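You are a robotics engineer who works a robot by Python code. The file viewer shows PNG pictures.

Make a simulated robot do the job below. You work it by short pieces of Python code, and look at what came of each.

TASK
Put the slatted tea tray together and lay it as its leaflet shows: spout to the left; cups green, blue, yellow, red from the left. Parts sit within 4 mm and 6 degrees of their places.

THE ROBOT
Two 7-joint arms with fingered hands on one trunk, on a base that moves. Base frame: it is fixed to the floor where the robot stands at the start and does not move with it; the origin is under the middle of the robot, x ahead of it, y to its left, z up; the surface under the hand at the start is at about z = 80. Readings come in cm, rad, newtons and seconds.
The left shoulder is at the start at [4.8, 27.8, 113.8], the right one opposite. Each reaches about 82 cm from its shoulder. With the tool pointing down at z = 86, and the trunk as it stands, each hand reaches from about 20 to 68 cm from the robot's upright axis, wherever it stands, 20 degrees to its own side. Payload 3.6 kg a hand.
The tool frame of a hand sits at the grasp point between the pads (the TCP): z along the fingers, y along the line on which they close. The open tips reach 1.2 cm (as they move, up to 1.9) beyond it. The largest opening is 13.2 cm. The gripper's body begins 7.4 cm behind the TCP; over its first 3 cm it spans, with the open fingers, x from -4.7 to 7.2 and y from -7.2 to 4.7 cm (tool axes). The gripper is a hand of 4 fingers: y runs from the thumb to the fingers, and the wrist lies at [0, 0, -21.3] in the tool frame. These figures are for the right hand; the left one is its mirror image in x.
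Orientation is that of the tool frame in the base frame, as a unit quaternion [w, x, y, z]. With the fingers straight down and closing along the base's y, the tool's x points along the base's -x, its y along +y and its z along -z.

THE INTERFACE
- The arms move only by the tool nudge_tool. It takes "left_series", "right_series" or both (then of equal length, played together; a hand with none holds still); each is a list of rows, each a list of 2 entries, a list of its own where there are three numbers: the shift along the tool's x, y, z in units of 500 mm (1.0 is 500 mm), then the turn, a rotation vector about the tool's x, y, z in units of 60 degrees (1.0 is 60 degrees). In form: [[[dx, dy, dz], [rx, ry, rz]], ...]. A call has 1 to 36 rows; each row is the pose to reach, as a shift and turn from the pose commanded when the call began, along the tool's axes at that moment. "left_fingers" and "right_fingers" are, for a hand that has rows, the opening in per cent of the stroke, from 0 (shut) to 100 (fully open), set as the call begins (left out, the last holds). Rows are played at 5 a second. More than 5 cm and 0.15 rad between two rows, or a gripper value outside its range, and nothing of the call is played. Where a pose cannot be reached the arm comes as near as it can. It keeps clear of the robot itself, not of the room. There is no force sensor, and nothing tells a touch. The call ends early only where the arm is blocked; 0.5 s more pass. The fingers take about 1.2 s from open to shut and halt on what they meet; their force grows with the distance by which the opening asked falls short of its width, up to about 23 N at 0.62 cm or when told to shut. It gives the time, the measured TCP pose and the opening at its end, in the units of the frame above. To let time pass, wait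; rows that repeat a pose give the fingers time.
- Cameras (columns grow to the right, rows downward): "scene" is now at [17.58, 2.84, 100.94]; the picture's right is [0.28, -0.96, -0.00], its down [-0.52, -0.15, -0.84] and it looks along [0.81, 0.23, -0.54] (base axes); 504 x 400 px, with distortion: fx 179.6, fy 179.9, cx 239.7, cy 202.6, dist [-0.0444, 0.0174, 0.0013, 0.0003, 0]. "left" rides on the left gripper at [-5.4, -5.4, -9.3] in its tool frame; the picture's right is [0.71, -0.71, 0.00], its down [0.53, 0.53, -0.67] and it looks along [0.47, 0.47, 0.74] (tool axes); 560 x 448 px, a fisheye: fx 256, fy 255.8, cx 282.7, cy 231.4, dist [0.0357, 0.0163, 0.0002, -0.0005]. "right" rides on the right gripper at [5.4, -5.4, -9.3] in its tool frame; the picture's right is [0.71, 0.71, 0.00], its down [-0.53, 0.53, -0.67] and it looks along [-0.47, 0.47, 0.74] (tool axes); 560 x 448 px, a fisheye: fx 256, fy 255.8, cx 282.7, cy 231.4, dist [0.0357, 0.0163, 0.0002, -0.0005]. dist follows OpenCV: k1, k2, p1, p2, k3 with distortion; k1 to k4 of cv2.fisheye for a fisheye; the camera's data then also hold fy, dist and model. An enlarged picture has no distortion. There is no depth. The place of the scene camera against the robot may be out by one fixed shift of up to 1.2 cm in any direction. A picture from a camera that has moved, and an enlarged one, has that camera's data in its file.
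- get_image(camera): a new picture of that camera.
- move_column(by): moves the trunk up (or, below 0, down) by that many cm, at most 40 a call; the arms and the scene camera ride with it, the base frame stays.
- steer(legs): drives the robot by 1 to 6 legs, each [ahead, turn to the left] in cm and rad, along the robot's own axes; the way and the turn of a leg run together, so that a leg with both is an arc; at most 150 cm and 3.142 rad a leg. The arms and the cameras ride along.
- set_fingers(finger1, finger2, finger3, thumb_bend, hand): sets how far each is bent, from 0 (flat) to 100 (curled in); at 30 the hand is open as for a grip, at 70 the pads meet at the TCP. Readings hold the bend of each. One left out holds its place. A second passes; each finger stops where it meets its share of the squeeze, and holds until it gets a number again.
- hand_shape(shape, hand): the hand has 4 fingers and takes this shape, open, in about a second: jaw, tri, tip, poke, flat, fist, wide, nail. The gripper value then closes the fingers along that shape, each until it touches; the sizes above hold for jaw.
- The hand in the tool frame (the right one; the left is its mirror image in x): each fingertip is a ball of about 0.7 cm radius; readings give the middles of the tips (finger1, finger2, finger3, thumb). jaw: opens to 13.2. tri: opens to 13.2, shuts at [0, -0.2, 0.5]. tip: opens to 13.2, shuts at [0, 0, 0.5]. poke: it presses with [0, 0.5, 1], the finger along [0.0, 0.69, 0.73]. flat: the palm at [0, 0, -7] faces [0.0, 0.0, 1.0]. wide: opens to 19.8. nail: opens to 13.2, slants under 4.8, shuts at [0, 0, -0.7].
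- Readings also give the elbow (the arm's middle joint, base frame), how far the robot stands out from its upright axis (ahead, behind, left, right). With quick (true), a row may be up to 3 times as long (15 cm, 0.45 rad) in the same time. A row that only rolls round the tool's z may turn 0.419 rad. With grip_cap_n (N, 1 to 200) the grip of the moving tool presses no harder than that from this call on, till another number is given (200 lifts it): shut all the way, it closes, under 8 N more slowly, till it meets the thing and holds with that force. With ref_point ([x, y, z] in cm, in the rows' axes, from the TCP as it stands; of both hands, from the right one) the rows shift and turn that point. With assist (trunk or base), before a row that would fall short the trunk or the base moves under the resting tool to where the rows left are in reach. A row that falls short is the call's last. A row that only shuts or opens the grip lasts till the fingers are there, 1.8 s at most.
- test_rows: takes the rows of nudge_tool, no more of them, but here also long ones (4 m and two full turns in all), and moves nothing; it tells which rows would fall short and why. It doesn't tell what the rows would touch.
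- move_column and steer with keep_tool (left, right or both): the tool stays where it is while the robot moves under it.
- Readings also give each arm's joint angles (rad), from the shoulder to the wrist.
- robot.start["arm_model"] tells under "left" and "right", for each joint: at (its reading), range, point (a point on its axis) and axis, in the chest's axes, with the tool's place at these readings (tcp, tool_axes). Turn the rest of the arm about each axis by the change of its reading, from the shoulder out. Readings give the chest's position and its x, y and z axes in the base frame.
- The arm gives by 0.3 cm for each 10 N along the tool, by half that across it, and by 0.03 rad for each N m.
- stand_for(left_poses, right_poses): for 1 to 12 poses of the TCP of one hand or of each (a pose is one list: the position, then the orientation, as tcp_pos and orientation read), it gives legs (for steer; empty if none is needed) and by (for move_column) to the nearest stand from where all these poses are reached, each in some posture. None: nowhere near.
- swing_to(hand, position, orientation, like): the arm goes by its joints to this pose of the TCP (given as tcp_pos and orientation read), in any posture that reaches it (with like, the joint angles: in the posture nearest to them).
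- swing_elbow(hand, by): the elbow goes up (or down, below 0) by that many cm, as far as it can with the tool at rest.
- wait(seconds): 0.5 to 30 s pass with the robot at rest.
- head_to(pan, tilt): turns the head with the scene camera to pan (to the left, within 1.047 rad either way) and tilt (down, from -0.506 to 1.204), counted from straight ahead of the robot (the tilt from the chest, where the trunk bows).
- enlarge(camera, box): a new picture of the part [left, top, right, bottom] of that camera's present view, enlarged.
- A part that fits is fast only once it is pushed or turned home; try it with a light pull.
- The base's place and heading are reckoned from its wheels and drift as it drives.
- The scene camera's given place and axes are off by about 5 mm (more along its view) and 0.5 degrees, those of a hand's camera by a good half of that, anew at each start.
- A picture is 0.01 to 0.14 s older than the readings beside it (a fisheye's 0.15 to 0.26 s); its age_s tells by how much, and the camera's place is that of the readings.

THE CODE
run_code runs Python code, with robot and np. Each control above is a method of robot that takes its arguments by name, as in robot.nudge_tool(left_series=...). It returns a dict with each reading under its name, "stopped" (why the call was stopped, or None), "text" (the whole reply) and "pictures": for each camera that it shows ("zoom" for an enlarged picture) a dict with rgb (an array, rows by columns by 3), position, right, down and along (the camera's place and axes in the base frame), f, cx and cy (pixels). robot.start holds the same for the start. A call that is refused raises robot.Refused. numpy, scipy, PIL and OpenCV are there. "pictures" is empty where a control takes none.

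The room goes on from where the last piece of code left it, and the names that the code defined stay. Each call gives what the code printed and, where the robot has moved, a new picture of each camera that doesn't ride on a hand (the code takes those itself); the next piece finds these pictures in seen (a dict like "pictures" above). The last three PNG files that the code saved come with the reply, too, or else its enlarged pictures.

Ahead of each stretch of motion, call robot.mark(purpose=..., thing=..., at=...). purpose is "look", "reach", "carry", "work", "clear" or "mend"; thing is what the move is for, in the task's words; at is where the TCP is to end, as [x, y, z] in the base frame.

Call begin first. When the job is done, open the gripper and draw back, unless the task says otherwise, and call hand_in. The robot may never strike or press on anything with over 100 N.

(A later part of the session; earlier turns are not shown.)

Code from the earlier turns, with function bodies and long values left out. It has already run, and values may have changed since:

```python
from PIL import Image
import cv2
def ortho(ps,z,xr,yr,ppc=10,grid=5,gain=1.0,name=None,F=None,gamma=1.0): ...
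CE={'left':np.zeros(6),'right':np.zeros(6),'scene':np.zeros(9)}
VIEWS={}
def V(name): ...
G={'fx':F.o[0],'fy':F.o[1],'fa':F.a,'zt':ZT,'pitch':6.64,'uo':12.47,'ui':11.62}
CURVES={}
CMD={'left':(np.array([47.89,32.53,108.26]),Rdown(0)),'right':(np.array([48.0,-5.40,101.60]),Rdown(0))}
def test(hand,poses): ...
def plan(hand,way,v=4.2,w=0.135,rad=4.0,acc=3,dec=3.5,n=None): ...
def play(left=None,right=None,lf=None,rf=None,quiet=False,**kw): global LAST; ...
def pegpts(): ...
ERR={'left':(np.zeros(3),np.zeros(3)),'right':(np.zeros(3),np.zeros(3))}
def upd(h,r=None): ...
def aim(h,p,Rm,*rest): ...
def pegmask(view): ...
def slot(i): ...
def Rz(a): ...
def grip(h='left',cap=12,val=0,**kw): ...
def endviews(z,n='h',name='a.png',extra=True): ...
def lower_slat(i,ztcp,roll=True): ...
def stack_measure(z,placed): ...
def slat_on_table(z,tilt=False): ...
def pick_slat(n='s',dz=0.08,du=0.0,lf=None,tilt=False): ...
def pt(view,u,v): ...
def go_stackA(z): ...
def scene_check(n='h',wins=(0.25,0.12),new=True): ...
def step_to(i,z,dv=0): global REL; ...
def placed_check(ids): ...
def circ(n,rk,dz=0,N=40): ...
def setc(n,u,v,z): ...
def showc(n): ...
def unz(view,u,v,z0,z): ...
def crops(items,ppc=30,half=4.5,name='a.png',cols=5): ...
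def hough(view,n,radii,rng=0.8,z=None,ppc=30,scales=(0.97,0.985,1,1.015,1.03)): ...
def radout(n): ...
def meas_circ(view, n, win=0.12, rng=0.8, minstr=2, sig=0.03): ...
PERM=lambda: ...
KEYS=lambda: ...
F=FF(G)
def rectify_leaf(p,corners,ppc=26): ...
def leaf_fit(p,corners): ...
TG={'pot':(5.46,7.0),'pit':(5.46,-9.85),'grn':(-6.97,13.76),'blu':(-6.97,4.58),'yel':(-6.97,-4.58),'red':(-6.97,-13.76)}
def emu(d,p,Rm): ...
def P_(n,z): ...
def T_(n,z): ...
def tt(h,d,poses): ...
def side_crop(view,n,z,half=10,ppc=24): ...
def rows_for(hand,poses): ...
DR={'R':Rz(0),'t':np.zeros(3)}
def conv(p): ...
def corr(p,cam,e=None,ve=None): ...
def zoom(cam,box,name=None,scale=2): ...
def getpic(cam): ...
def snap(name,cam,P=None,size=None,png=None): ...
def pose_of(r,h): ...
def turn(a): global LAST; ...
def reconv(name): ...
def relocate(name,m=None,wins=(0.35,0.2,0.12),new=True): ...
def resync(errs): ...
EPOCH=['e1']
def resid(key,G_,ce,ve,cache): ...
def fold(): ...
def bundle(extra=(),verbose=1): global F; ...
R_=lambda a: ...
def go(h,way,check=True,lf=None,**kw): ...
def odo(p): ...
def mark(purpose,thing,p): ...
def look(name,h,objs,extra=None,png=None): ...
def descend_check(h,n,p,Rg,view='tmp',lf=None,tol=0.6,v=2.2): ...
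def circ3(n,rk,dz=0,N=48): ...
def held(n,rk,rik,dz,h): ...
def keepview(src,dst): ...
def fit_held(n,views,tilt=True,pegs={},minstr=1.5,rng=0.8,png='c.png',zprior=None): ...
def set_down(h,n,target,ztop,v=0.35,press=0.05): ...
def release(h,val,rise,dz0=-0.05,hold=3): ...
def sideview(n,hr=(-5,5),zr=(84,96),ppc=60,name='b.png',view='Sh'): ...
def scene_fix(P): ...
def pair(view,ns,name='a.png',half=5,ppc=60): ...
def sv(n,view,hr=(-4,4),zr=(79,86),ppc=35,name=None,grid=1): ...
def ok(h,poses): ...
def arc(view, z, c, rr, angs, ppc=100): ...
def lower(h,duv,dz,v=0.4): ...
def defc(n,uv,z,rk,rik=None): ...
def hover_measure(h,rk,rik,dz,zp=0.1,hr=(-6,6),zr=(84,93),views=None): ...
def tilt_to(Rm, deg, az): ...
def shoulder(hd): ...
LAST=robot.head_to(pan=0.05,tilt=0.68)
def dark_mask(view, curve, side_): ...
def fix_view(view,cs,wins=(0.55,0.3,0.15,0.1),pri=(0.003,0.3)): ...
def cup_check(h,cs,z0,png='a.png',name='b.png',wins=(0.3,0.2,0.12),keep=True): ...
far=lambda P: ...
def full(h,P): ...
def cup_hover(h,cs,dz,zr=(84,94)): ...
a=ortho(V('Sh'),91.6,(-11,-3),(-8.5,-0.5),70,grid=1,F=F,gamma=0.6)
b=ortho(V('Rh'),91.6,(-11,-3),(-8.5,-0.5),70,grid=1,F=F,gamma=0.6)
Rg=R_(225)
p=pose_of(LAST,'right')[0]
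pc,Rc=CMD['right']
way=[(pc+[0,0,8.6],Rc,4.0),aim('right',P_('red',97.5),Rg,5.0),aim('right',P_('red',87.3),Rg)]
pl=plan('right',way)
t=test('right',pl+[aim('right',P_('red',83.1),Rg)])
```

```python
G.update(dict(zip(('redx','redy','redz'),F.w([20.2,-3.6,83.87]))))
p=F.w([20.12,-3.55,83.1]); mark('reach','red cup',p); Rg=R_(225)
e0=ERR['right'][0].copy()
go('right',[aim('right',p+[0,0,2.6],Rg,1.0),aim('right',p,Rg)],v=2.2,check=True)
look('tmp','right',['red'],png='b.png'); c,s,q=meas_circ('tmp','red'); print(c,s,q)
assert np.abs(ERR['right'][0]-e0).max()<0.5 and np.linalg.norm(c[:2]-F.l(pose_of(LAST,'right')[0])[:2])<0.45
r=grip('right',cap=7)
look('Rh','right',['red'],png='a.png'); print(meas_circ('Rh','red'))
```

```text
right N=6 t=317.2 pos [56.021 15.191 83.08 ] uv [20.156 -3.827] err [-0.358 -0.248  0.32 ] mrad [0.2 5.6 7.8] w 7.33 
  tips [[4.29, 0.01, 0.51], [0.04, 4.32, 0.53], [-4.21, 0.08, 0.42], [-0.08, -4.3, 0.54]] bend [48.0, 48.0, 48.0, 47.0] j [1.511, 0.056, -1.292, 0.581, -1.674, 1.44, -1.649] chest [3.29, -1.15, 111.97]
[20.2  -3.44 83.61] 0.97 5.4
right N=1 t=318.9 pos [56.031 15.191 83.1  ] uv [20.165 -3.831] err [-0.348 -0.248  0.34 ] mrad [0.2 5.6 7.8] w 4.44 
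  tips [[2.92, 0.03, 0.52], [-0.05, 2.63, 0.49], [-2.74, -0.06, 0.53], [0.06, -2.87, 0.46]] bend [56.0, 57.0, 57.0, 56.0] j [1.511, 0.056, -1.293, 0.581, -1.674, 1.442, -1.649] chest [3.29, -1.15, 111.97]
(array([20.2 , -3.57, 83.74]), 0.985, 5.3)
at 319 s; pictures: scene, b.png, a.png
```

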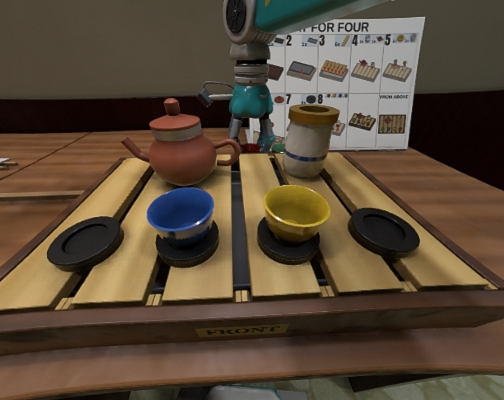

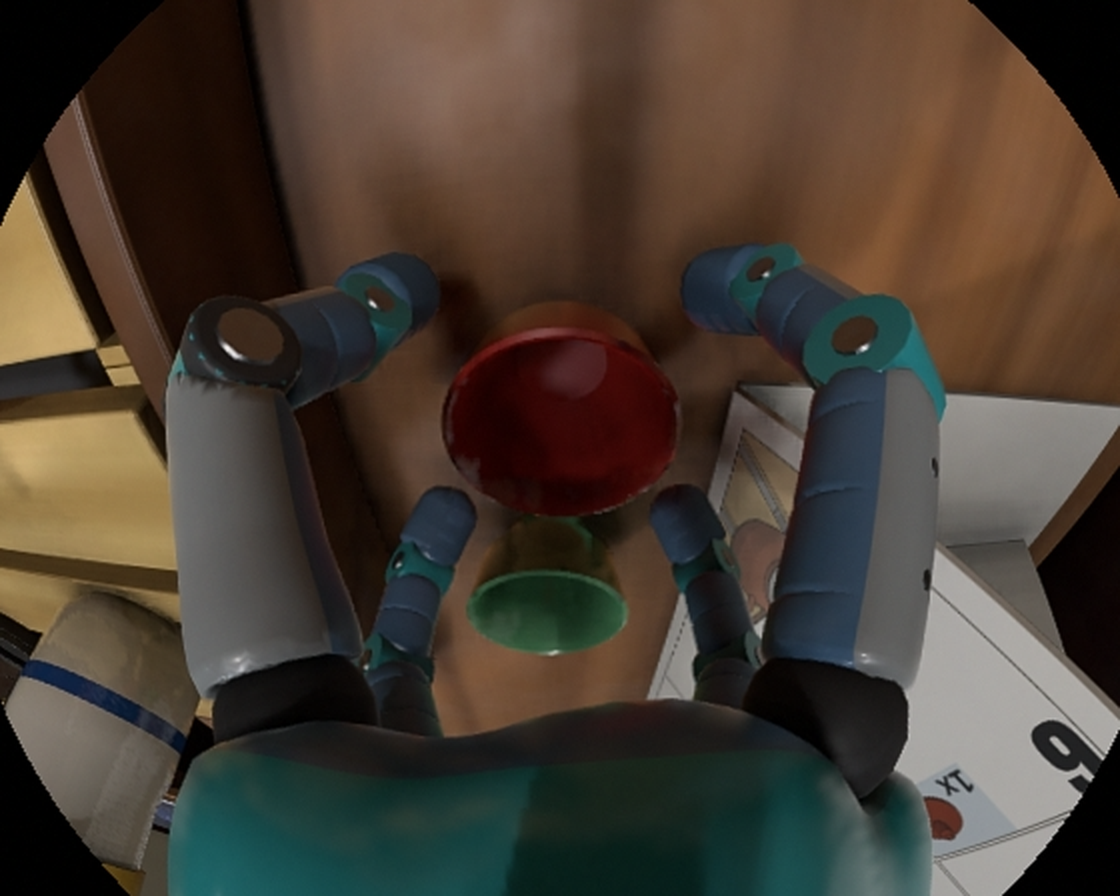

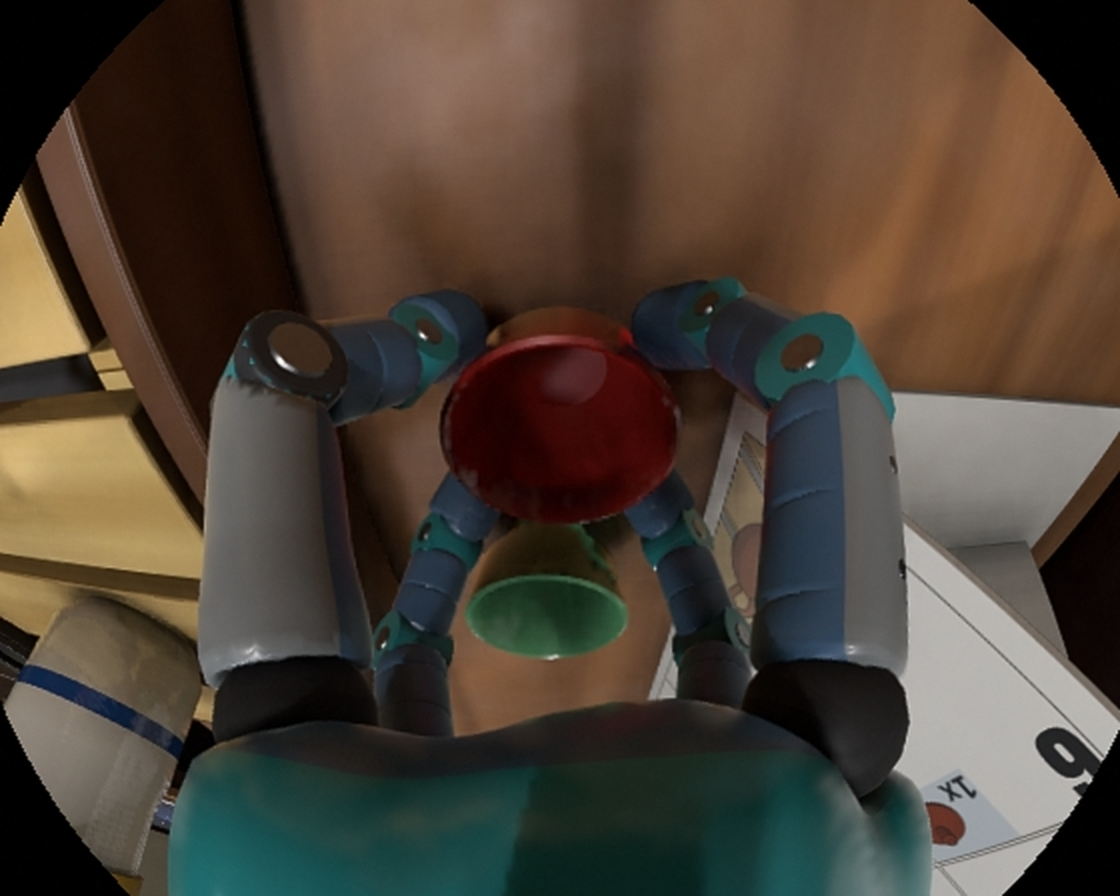

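```python
mark('carry','red cup',T_('red',89.6))
Rg=R_(225); ERR['right']=(np.array([-0.3,-0.13,0.35]),np.array([0.0,0.002,0.004]))
pc,Rc=CMD['right']; t_=np.array([-6.98,-13.72])-[0.1,0.2]
way=[(pc+[0,0,16.5],Rc,6.0),aim('right',F.w([*t_,99.6]),Rg,5.0),aim('right',F.w([*t_,90.7]),Rg)]
pl=plan('right',way); print(np.array([F.l(q[0]) for q in pl]).round(1))
t=test('right',pl); assert t.startswith('every'),t
r=play(right=pl+[pl[-1]]); upd('right')
held('q','cupR',None,0.77,'right'); scene_fix(CURVES['q'](G)[0]); fit_held('q',['Sh'],tilt=False,zprior=(G['qz'],0.1),png=None)
cup_hover('right',['c4'],0.77)
```

```text
[[ 20.6  -3.7  83.4]
 [ 20.6  -3.7  85.4]
 [ 20.6  -3.7  88.7]
 [ 20.6  -3.7  92.7]
 [ 20.   -4.   96.5]
 [ 17.2  -5.   99. ]
 [ 13.5  -6.4  99.3]
 [  9.8  -7.8  99.3]
 [  6.1  -9.1  99.3]
 [  2.4 -10.5  99.3]
 [ -1.3 -11.9  99.3]
 [ -4.9 -13.2  98.5]
 [ -6.7 -13.9  95.4]
 [ -6.8 -13.9  92.6]
 [ -6.8 -13.9  90.9]
 [ -6.8 -13.9  90.4]]
right N=17 t=322.8 pos [34.804 -4.67  90.66 ] uv [ -7.103 -13.907] err [-0.326 -0.127  0.31 ] mrad [2.2 5.9 5.6] w 4.47 
  tips [[2.92, 0.03, 0.52], [-0.05, 2.63, 0.49], [-2.74, -0.06, 0.53], [0.06, -2.87, 0.46]] bend [57.0, 58.0, 57.0, 56.0] j [1.325, 0.796, -1.175, 2.318, -1.644, 1.628, -0.689] chest [3.33, -1.08, 112.02]
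[(array([ -6.39, -14.31,  91.18]), 0.97, 4.2)]
qx=35.616(0.048) qy=-4.771(0.027) qz=91.181(0.026)
Sh/q:36,0.009
q base [35.616 -4.771 91.181] uv [ -6.394 -14.315]

Rh/c4_i:7,0.021 Rh/c4:14,0.049 Rh/groove:6,0.003 Rh/pegi:4,0.005 Rh/pego:4,0.003
Rh ve [ 0.     0.001  0.003  0.033 -0.138 -0.014] pegs [0 1 0 0 0 0 1 0 0 0]
[(array([ -6.94, -13.61,  91.43]), 1, 5.7)]
qx=34.855(0.009) qy=-4.344(0.014) qz=91.389(0.017)
Rh/q:47,0.006
q base [34.855 -4.344 91.389] uv [ -6.93  -13.626]
[(array([ -6.93, -13.63,  91.39]), 1, 5.7), (array([ -6.35, -14.37,  91.13]), 0.97, 4.2)]
qx=34.836(0.009) qy=-4.313(0.009) qz=91.463(0.010)
Rh/q:48,0.018 Sh/q:38,0.035
q base [34.836 -4.313 91.463] uv [ -6.935 -13.591]
obj - tcp [0.17 0.32 0.8 ]
at 323 s; pictures: scene, c.png, a.png, b.png
```

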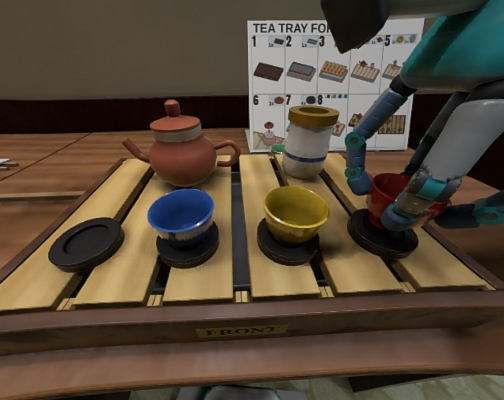

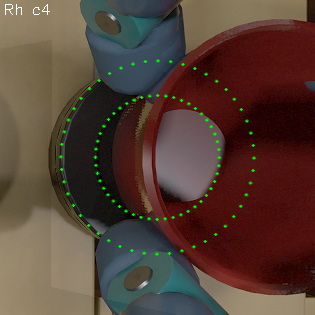

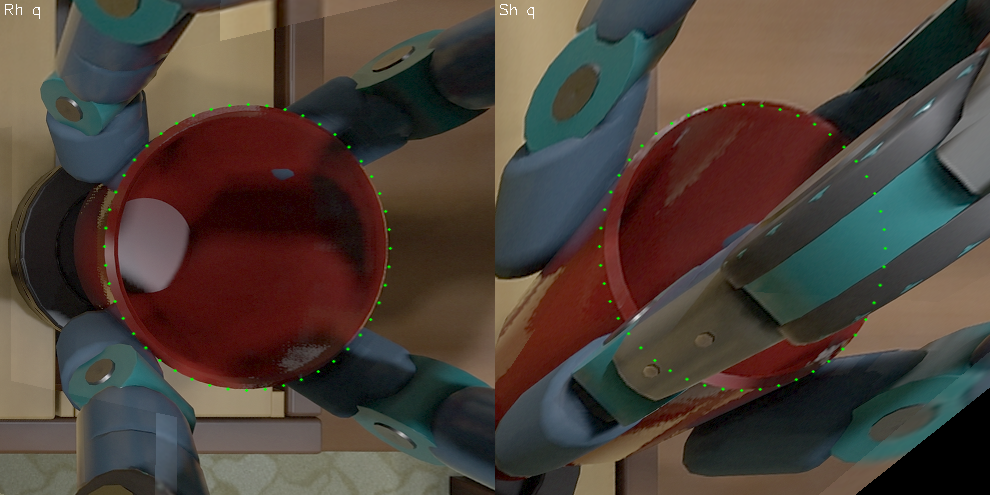

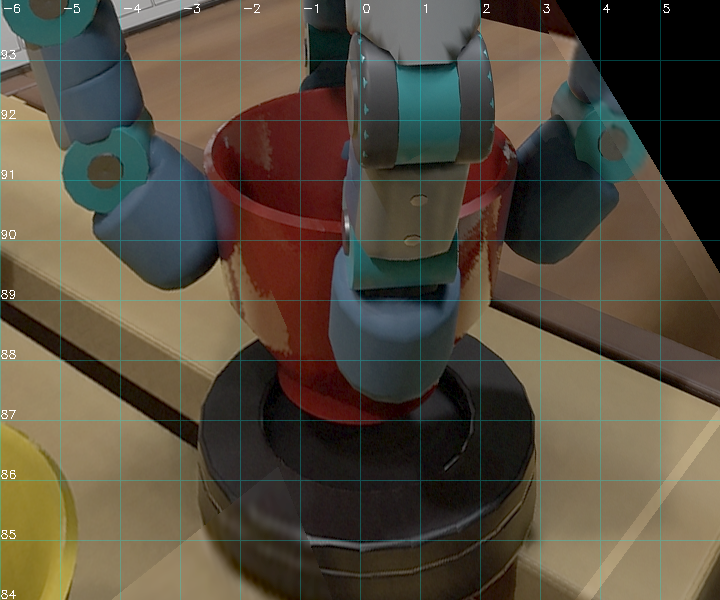

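```python
lower('right',(-0.09,-0.08),1.15)
scene_fix(CURVES['q'](G)[0]); fit_held('q',['Sh'],tilt=False,zprior=(90.35,0.03),png=None,rng=0.5)
cup_check('right',['c4'],G['qz'],keep=True)
```

```text
right N=7 t=324.7 pos [34.724 -4.8   89.49 ] uv [ -7.227 -13.996] err [-0.354 -0.148  0.29 ] mrad [2.2 5.9 5.6] w 4.51 
  tips [[2.92, 0.03, 0.52], [-0.05, 2.63, 0.49], [-2.74, -0.06, 0.53], [0.03, -2.86, 0.44]] bend [57.0, 58.0, 58.0, 56.0] j [1.302, 0.796, -1.196, 2.318, -1.679, 1.618, -0.695] chest [3.34, -1.08, 112.02]
q base [34.756 -4.443 90.293] uv [ -7.059 -13.679]
[(array([ -6.86, -13.95,  90.29]), 1, 4.1)]
qx=34.980(0.035) qy=-4.579(0.021) qz=90.328(0.020)
Sh/q:38,0.014
q base [34.98  -4.579 90.328] uv [ -6.906 -13.891]

Rh/c4_i:12,0.043 Rh/c4:11,0.020 Rh/groove:3,0.000 Rh/pegi:2,0.004 Rh/pego:2,0.006
Rh ve [ 0.001  0.    -0.002 -0.052 -0.327  0.073] pegs [0 0 0 0 0 0 1 0 0 0]
[(array([ -7.08, -13.8 ,  90.08]), 0.97, 5.8), (array([ -6.87, -13.89,  90.33]), 1, 4.1)]
qx=34.793(0.010) qy=-4.439(0.010) qz=90.417(0.011)
Rh/q:29,0.030 Sh/q:39,0.023
q base [34.793 -4.439 90.417] uv [ -7.024 -13.69 ]
at 325 s; pictures: scene, a.png, b.png
```

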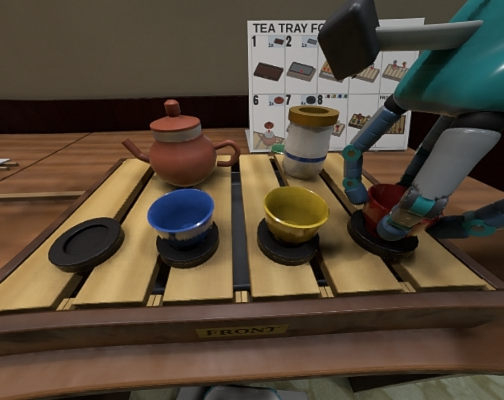

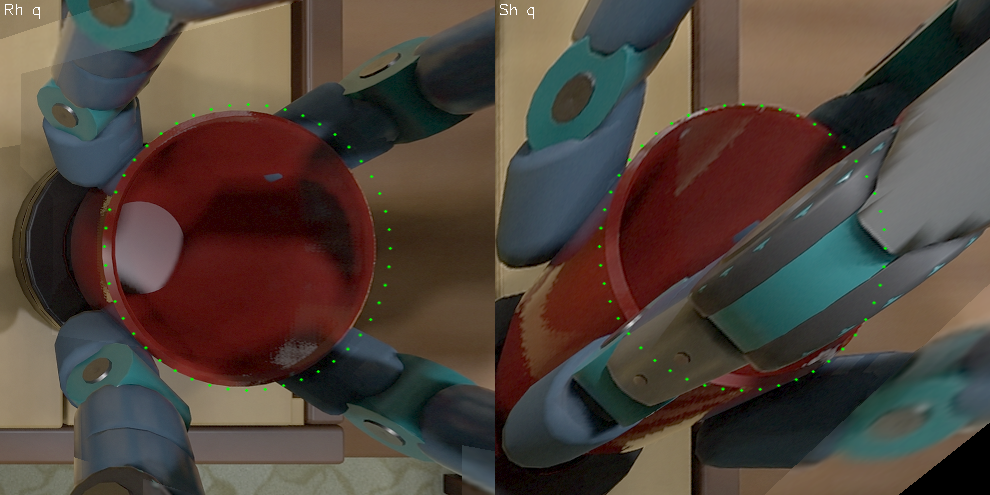

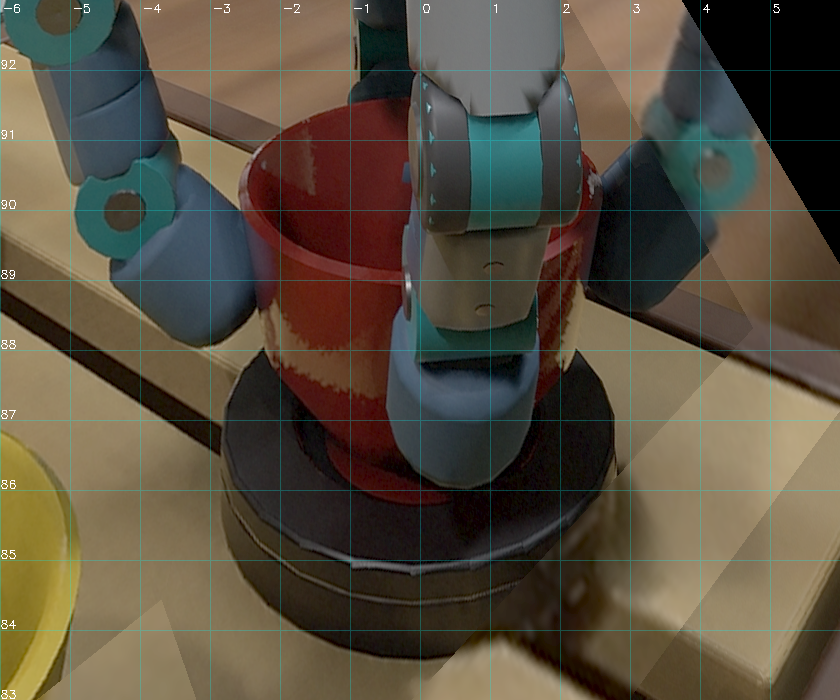

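```python
b=LAST['robot x, y, heading']; cen=DR['R'].apply([b[0],b[1],0.])+DR['t']
def emu2(d,sh,p,Rm): return (Rz(-d).apply(np.array(p)-cen-sh)+cen,Rz(-d)*Rm)
fw=np.array([np.cos(b[2]),np.sin(b[2]),0]); lf_=np.array([-fw[1],fw[0],0])
Rg=R_(225)
for d,back in[(0,0),(0,2),(0,3),(0.08,0),(0.12,0),(0.16,0),(0.2,0),(0.1,1.5)]:
    sh=-back*fw+d*(1.7*fw-4.9*lf_)
    pre=[aim('right',T_('red',99),Rg)]
    place=[emu2(d,sh,*aim('right',q,Rg)) for q in(P_('grn',100),F.w([-2,8,99.5]),T_('grn',96),T_('grn',89.4))]
    pick=[emu2(d,sh,*aim('right',q,Rg)) for q in(P_('grn',100),P_('grn',83.0))]
    print(d,back,'pick',ok('right',pre+pick),'| place',ok('right',pre+place))
```

```text
0 0 pick ok | place short: row 4, 5 (row 4: the arm would meet the robot's body; short by 1.7 cm and 0.0 rad; the l
0 2 pick ok | place short: row 4, 5 (row 4: the arm would meet the robot's body; short by 1.2 cm and 0.0 rad; the l
0 3 pick ok | place short: row 4, 5 (row 4: the arm would meet the robot's body; short by 1.1 cm and 0.0 rad; the l
0.08 0 pick ok | place ok
0.12 0 pick ok | place ok
0.16 0 pick ok | place ok
0.2 0 pick ok | place ok
0.1 1.5 pick ok | place ok
at 325 s; pictures: scene
```

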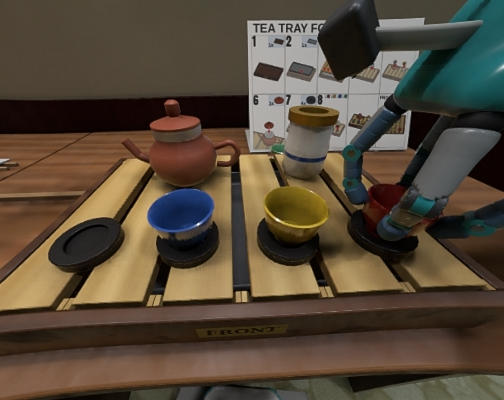

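```python
Rg=R_(225); p=pose_of(LAST,'right')[0]; mark('clear','red cup',p+[0,0,8])
G.update(dict(zip(('grnx','grny','grnz'),F.w([19.72,-10.95,83.87]))))
pc,Rc=CMD['right']; ERR['right']=(np.array([-0.38,-0.1,0.32]),np.array([0.003,0.005,0.006]))
way=[(pc+[0,0,8.8],Rc,4.0),aim('right',P_('grn',97.7),Rg,5.0),aim('right',P_('grn',87.3),Rg)]
pl=plan('right',way); print(np.array([F.l(q[0]) for q in pl]).round(1))
t=test('right',pl+[aim('right',P_('grn',83.1),Rg)]); assert t.startswith('every'),t
release('right',56,0,-0.02)
mark('reach','green cup',P_('grn',83.1))
r=play(right=pl+[pl[-1]]); upd('right')
defc('Cr',TG['red'],90.35,'cupR')
scene_fix(CURVES['Cr'](G)[0]); fit_held('Cr',['Sh'],tilt=False,zprior=(90.35,0.02),png='b.png')
look('Rh','right',['grn'],png='a.png'); VIEWS['Rh']['ve']=np.zeros(6); print(meas_circ('Rh','grn')); showc('grn')
```

```text
[[ -6.8 -14.   89.9]
 [ -6.8 -14.   91.9]
 [ -6.7 -14.   95.2]
 [ -4.1 -13.7  97.8]
 [ -0.1 -13.3  97.8]
 [  3.9 -12.8  97.8]
 [  7.8 -12.4  97.7]
 [ 11.8 -11.9  97.6]
 [ 15.8 -11.5  97.5]
 [ 19.2 -11.1  95.7]
 [ 20.1 -11.   92.1]
 [ 20.1 -11.   89.2]
 [ 20.1 -11.   87.5]
 [ 20.1 -11.   87. ]]
right N=15 t=329.7 pos [58.402  8.538 87.34 ] uv [ 19.77  -10.883] err [-0.36  -0.018  0.36 ] mrad [ 1.9 -0.5  7.6] w 7.28 
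  tips [[4.3, -0.02, 0.49], [-0.06, 4.3, 0.52], [-4.29, 0.06, 0.48], [0.01, -4.32, 0.51]] bend [48.0, 48.0, 48.0, 47.0] j [1.475, 0.356, -1.236, 0.974, -1.686, 1.527, -1.566] chest [3.35, -1.07, 112.02]
[(array([ -7.  , -13.76,  90.35]), 1, 5.7)]
Crx=34.872(0.027) Cry=-4.486(0.017) Crz=90.340(0.016)
Sh/Cr:48,0.004
Cr base [34.872 -4.486 90.34 ] uv [ -6.969 -13.764]
(array([ 19.88, -10.82,  83.68]), 0.985, 5.8)
grn base [58.382  8.456 83.87 ] uv [ 19.72 -10.95]
at 330 s; pictures: scene, b.png, a.png
```

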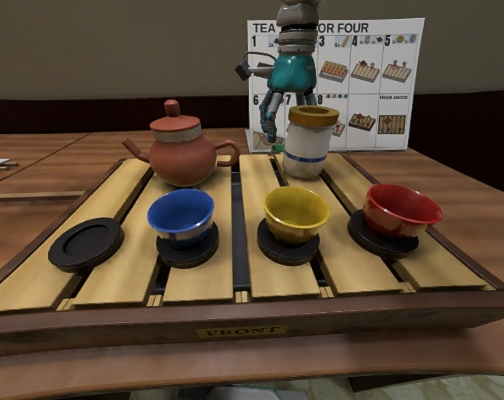

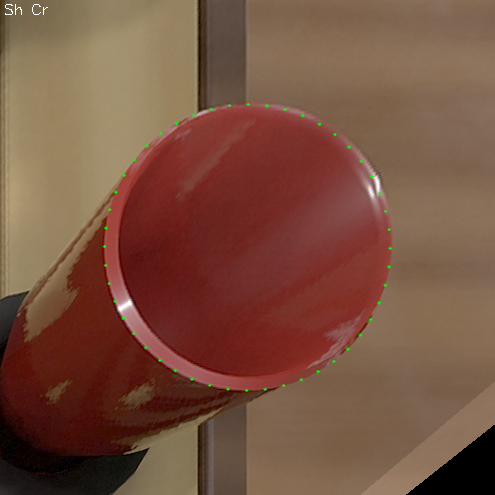

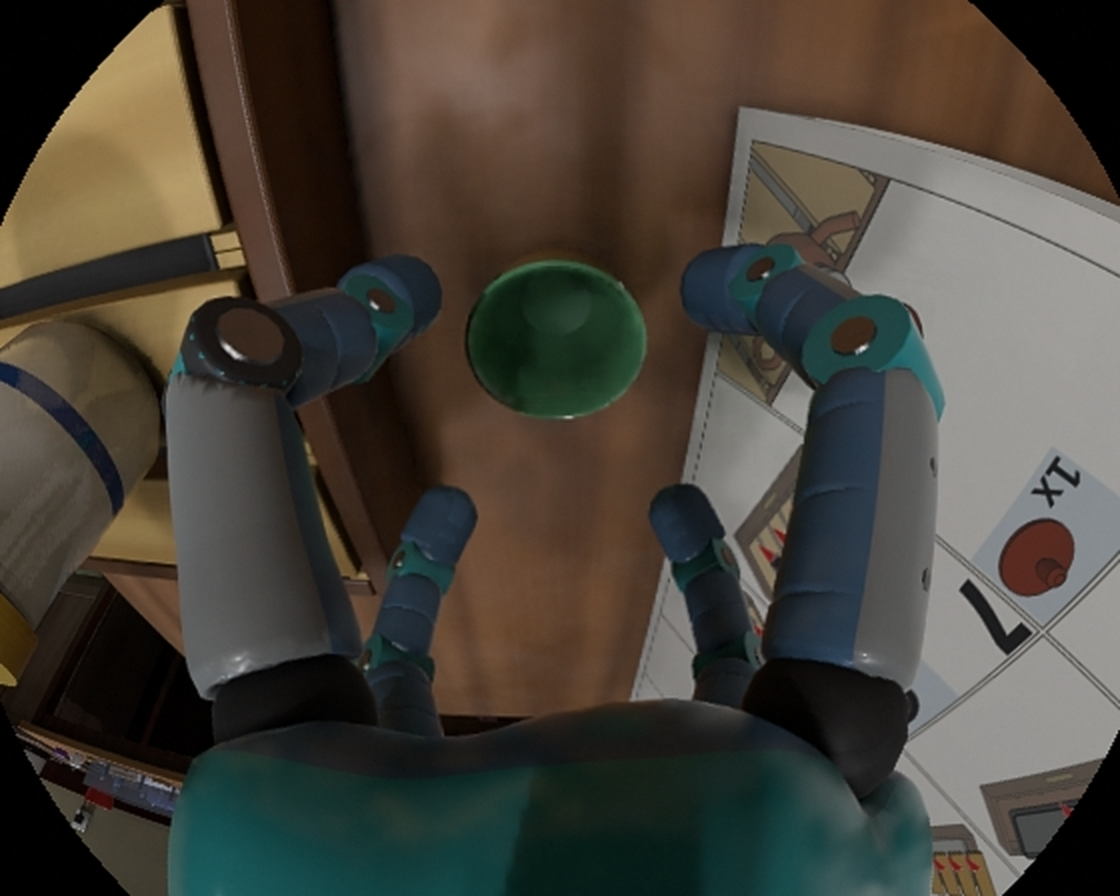

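```python
G.update(dict(zip(('grnx','grny','grnz'),F.w([19.85,-10.75,83.87]))))
p=F.w([19.72,-10.78,83.1]); mark('reach','green cup',p); Rg=R_(225)
e0=ERR['right'][0].copy()
go('right',[aim('right',p,Rg)],v=2.2,check=True)
look('tmp','right',['grn'],png='b.png'); c,s,q=meas_circ('tmp','grn'); print(c,s,q)
assert np.abs(ERR['right'][0]-e0).max()<0.5 and np.linalg.norm(c[:2]-F.l(pose_of(LAST,'right')[0])[:2])<0.5
r=grip('right',cap=7)
look('Rh','right',['grn'],png='a.png'); print(meas_circ('Rh','grn'))
```

```text
right N=6 t=331.1 pos [58.352  8.708 83.06 ] uv [ 19.79  -10.707] err [-0.323  0.077  0.32 ] mrad [ 0.8 -6.1  9.2] w 7.28 
  tips [[4.3, -0.02, 0.49], [-0.06, 4.3, 0.52], [-4.29, 0.06, 0.48], [0.01, -4.32, 0.51]] bend [48.0, 48.0, 48.0, 47.0] j [1.419, 0.318, -1.267, 0.922, -1.717, 1.459, -1.587] chest [3.35, -1.07, 112.02]
[ 19.85 -10.97  83.61] 0.97 5.6
right N=1 t=332.8 pos [58.312  8.718 83.09 ] uv [ 19.758 -10.682] err [-0.363  0.087  0.35 ] mrad [ 0.8 -6.1  9.2] w 4.49 
  tips [[2.67, 0.02, 0.54], [0.05, 2.77, 0.5], [-2.9, 0.02, 0.52], [-0.04, -2.85, 0.48]] bend [58.0, 57.0, 57.0, 56.0] j [1.419, 0.318, -1.267, 0.925, -1.717, 1.459, -1.585] chest [3.35, -1.07, 112.02]
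(array([ 19.82, -10.78,  83.87]), 1, 5.6)
at 333 s; pictures: scene, b.png, a.png
```

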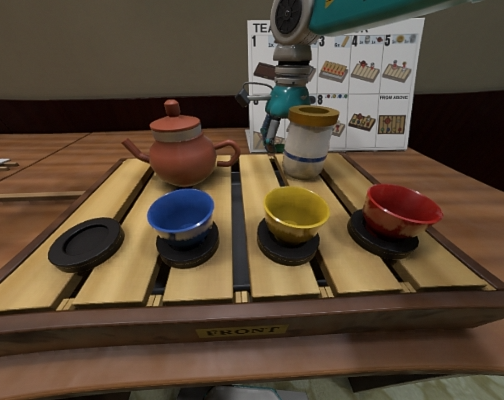

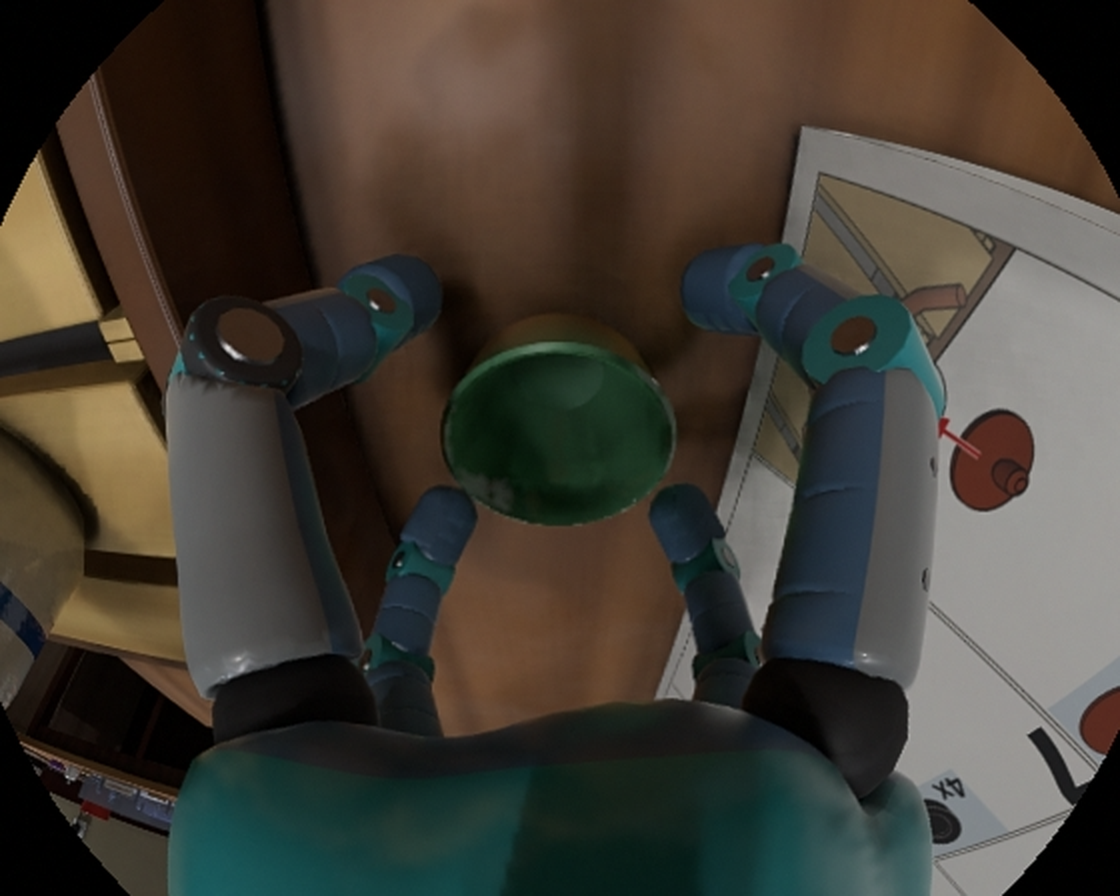

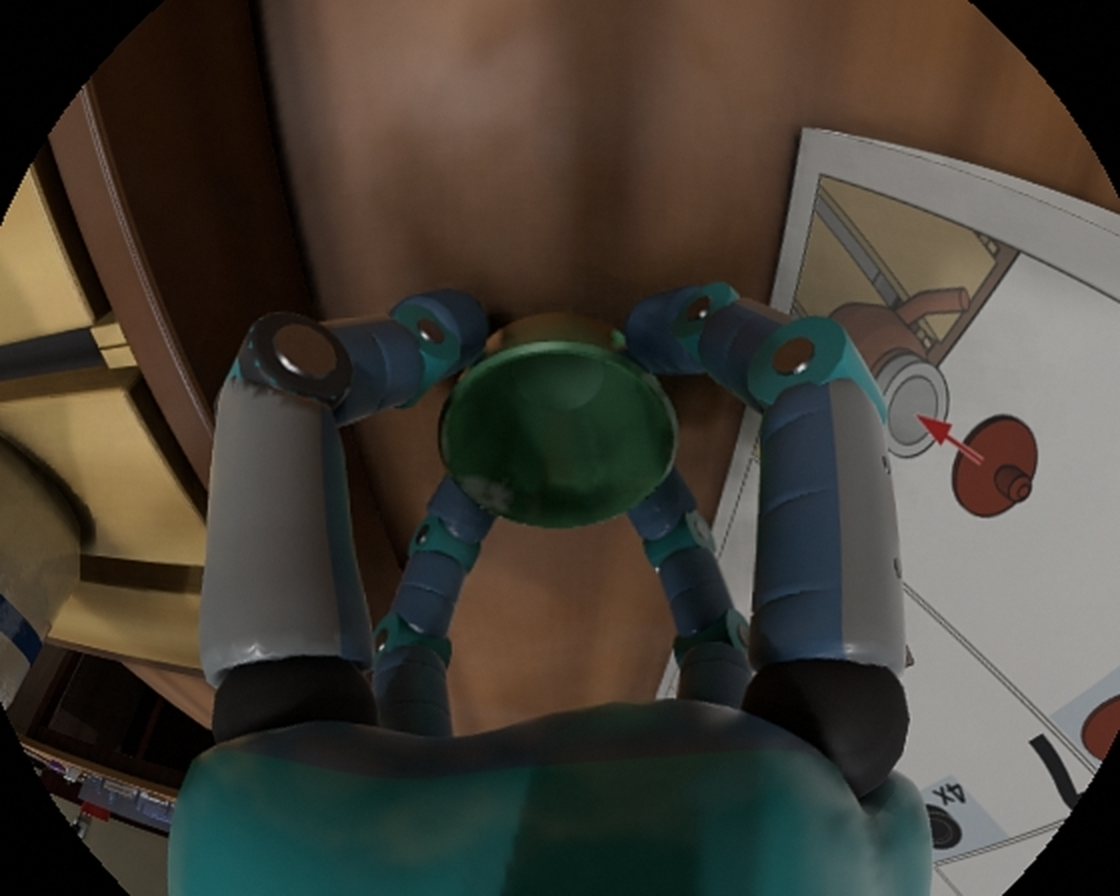

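```python
mark('carry','green cup',T_('grn',89.6))
pc,Rc=CMD['right']; Rg=R_(225)
go('right',[(pc+[0,0,16.5],Rc,5.0),aim('right',F.w([13.5,-7,100.8]),Rg)])
a=0.14; OLD=turn(a); EPOCH[0]='turn4'
ERRS={h:(Rz(a).apply(OLD[h][0]-CMD[h][0]),Rz(a).apply((OLD[h][1]*CMD[h][1].inv()).as_rotvec())) for h in CMD}
snap('S12','scene',pegpts()); VIEWS['S12']['epoch']=EPOCH[0]; m=pegmask('S12'); print(m.astype(int))
im=ortho(V('S12'),85.55,(-16,16),(-22,22),24,grid=0,F=F,gamma=0.7).copy()
for q in F.l(pegpts()): cv2.circle(im,(int(((22-q[1])*24-0.5)*8),int(((16-q[0])*24-0.5)*8)),9,(0,255,0),-1,cv2.LINE_AA,3)
Image.fromarray(im).save('a.png'); print(LAST['text'])
```

```text
right N=9 t=335.1 pos [ 51.033   9.518 100.96 ] uv [13.358 -7.122] err [-0.407 -0.091  0.48 ] mrad [0.2 5.6 5.2] w 4.44 
  tips [[2.67, 0.02, 0.54], [0.05, 2.77, 0.5], [-2.9, 0.02, 0.52], [-0.04, -2.85, 0.48]] bend [58.0, 57.0, 57.0, 56.0] j [1.656, 0.463, -1.133, 1.285, -1.515, 1.742, -1.283] chest [3.35, -1.07, 112.02]
None [2.34, -1.5, 0.296] [2.77, -2.1, 0.441] 336.6 
[0 1 0 0 0 1 1 1 1 1]
t: 336.6
left_tcp_pos: [21.06, 52.59, 97.04]
left_orientation: [0.001, 0.122, 0.993, 0.0]
left_grip_width: 7.34
left_shape: jaw
left_bend: [48.0, 48.0, 48.0, 48.0]
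left_fingertips: [[-4.34, 0.0, 0.53], [-0.02, 4.25, 0.55], [4.38, 0.06, 0.55], [0.01, -4.33, 0.48]]
left_joint angles: [0.942, 1.545, -0.733, 1.969, -1.442, 1.644, -1.578]
left_elbow: [-7.43, 56.42, 115.95]
right_tcp_pos: [49.37, 15.71, 100.84]
right_orientation: [-0.002, 0.79, 0.613, -0.006]
right_grip_width: 4.44
right_shape: jaw
right_bend: [58.0, 57.0, 57.0, 56.0]
right_fingertips: [[2.67, 0.02, 0.54], [0.05, 2.77, 0.5], [-2.9, 0.02, 0.52], [-0.04, -2.85, 0.48]]
right_joint angles: [1.655, 0.463, -1.133, 1.285, -1.515, 1.742, -1.285]
right_elbow: [47.24, -12.78, 117.13]
trunk travel left (down, up): [-39.8, 27.7]
robot x, y, heading: [2.77, -2.1, 0.441]
stands out: [55.0, 26.0, 64.0, 35.9]
chest position: [3.43, -1.66, 112.1]
chest axes: [[0.9047, 0.4242, -0.0395], [-0.4245, 0.9054, 0.0], [0.0357, 0.0167, 0.9992]]
head pan, tilt: [0.049, 0.682]
at 337 s; pictures: scene, a.png
```

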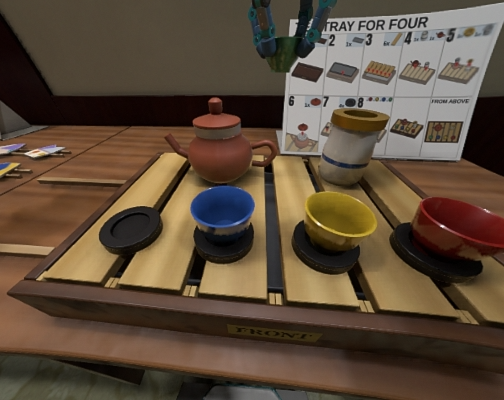

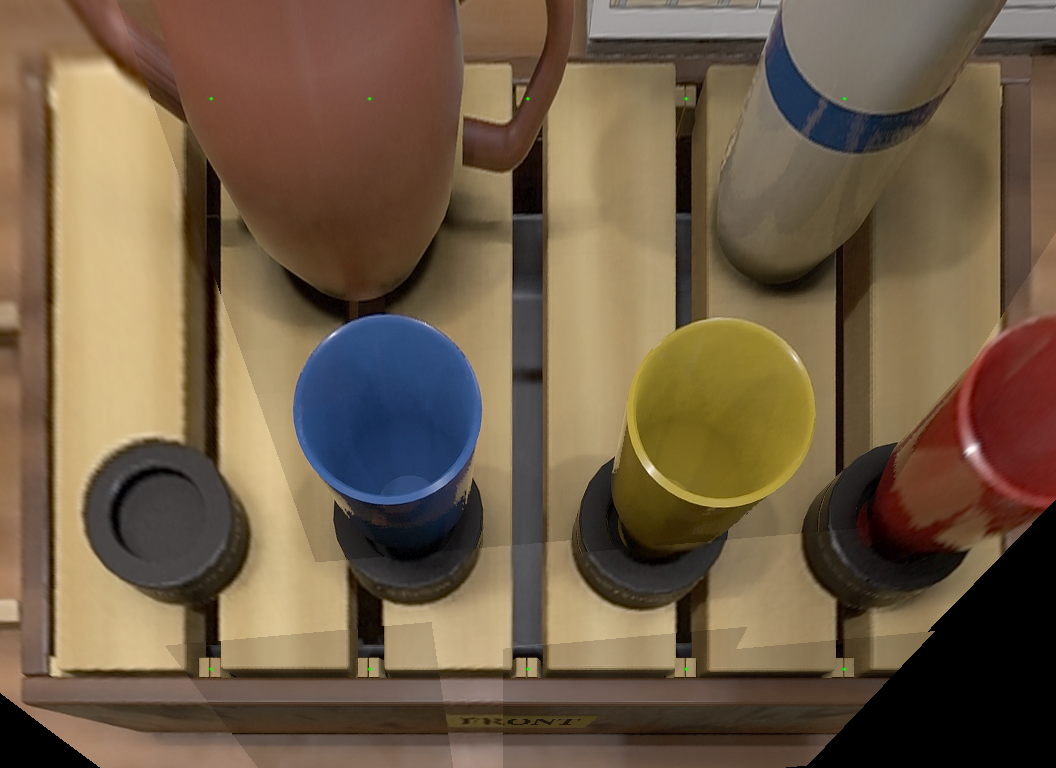

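```python
relocate('S12',m=m,new=False); resync(ERRS)
Rg=R_(225); ERR['right']=(np.array([-0.3,-0.13,0.42]),np.array([0.003,0.005,0.002]))
t_=np.array([-6.93,13.79])-[0.15,0.0]
way=[aim('right',F.w([*t_,100.6]),Rg,5.0),aim('right',F.w([*t_,90.7]),Rg)]
pl=plan('right',way); print(np.array([F.l(q[0]) for q in pl]).round(1))
t=test('right',pl+[aim('right',F.w([t_[0]-0.3,t_[1]+0.4,89.4]),Rg)]); assert t.startswith('every'),t
r=play(right=pl+[pl[-1]]); upd('right')
cup_hover('right',['c1'],0.78)
```

```text
(array([0, 1, 0, 0, 0, 1, 1, 1, 1, 1]), 42)
(array([0, 1, 0, 0, 0, 1, 1, 1, 1, 1]), 42)
(array([0, 1, 0, 0, 0, 1, 1, 1, 1, 1]), 42)
drift [-0.169 -0.202  0.   ] -0.06277018048635091 ve [-0.     0.    -0.     0.     0.009  0.007] med 0.06998527169090485
[[ 13.9  -0.6 100.4]
 [ 12.3   0.5 100.3]
 [  9.6   2.4 100.3]
 [  6.4   4.6 100.3]
 [  3.3   6.8 100.3]
 [  0.1   9.  100.2]
 [ -3.1  11.2 100.2]
 [ -5.9  13.2  98.7]
 [ -6.8  13.8  95.2]
 [ -6.8  13.8  92.5]
 [ -6.8  13.8  90.8]
 [ -6.8  13.8  90.3]]
right N=13 t=339.3 pos [23.884 20.711 90.85 ] uv [-7.327 13.723] err [-0.501 -0.288  0.57 ] mrad [1.3 3.9 8.3] w 4.44 
  tips [[2.67, 0.02, 0.54], [0.05, 2.77, 0.5], [-2.81, 0.0, 0.49], [-0.04, -2.85, 0.48]] bend [58.0, 57.0, 57.0, 56.0] j [1.66, 0.052, -1.299, 1.59, -1.599, 1.545, -0.468] chest [3.43, -1.66, 112.1]

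Rh/c1_i:10,0.027 Rh/c1:11,0.025
Rh ve [ 0.     0.    -0.     0.232 -0.016 -0.03 ] pegs [0 0 0 0 0 0 0 0 0 0]
[(array([-6.99, 13.79, 91.75]), 1.015, 5.6)]
qx=24.176(0.008) qy=20.866(0.014) qz=91.715(0.017)
Rh/q:48,0.006
q base [24.176 20.866 91.715] uv [-6.997 13.752]
[(array([-6.96, 13.75, 91.72]), 1, 5.7), (array([-7.  , 13.95, 91.72]), 1, 4.4)]
qx=24.131(0.007) qy=20.921(0.008) qz=91.772(0.007)
Rh/q:48,0.014 Sh/q:37,0.047
q base [24.131 20.921 91.772] uv [-7.017 13.82 ]
obj - tcp [0.31 0.1  0.92]
at 339 s; pictures: scene, c.png, a.png, b.png
```

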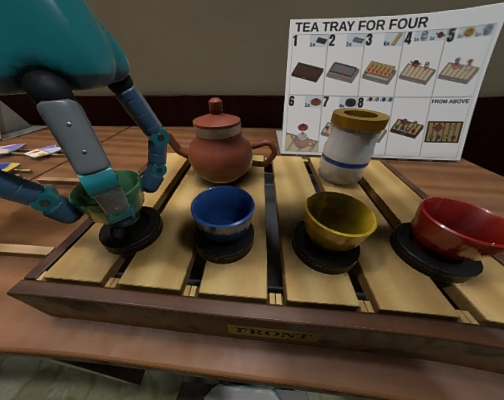

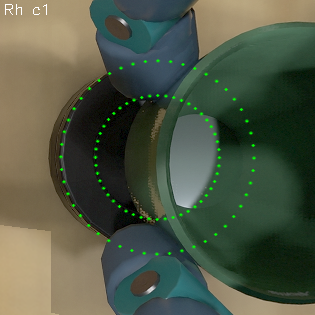

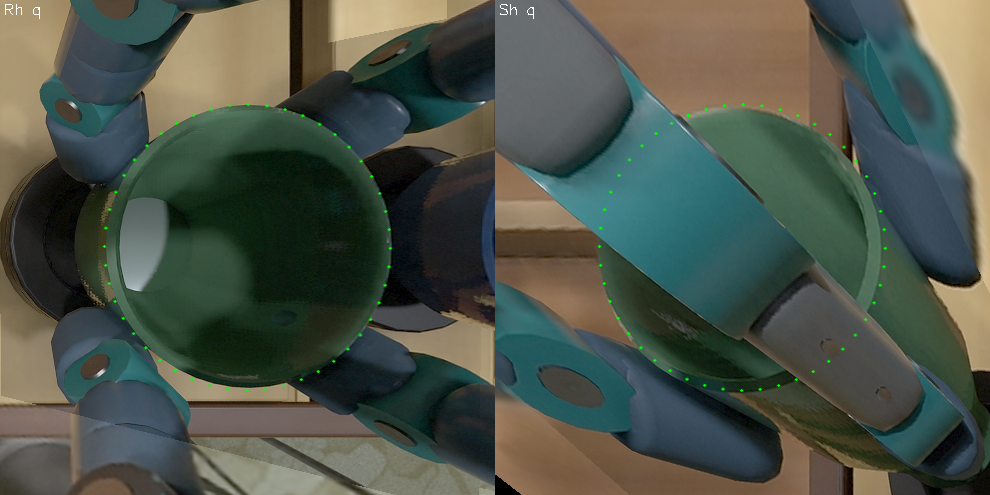

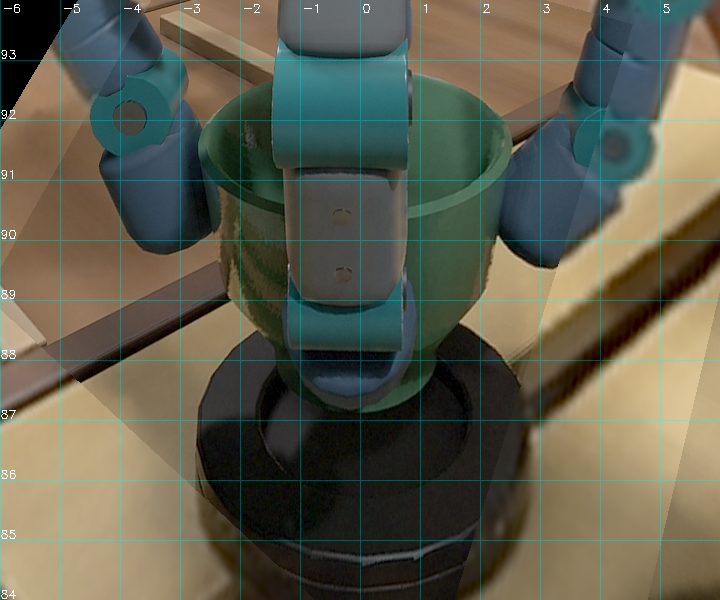

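```python
lower('right',(0.07,-0.07),1.38)
scene_fix(CURVES['q'](G)[0]); G['qtx']=G['qty']=0.; fit_held('q',['Sh'],tilt=False,zprior=(90.35,0.03),png='a.png',rng=0.5)
sv('q','Sh',hr=(-6,6),zr=(83,93),ppc=70,name='b.png')
```

```text
right N=7 t=341.0 pos [23.894 20.511 89.41 ] uv [-7.395 13.534] err [-0.583 -0.45   0.51 ] mrad [1.3 3.9 8.3] w 4.44 
  tips [[2.67, 0.02, 0.54], [0.05, 2.77, 0.5], [-2.81, 0.0, 0.49], [-0.04, -2.85, 0.48]] bend [58.0, 57.0, 57.0, 56.0] j [1.639, 0.049, -1.325, 1.59, -1.62, 1.525, -0.468] chest [3.43, -1.65, 112.1]
q base [24.141 20.721 90.332] uv [-7.086 13.632]
[(array([-6.99, 13.87, 90.33]), 1, 4.3)]
qx=24.145(0.014) qy=20.957(0.032) qz=90.334(0.020)
Sh/q:37,0.005
q base [24.145 20.957 90.334] uv [-6.991 13.848]
at 341 s; pictures: scene, a.png, b.png
```

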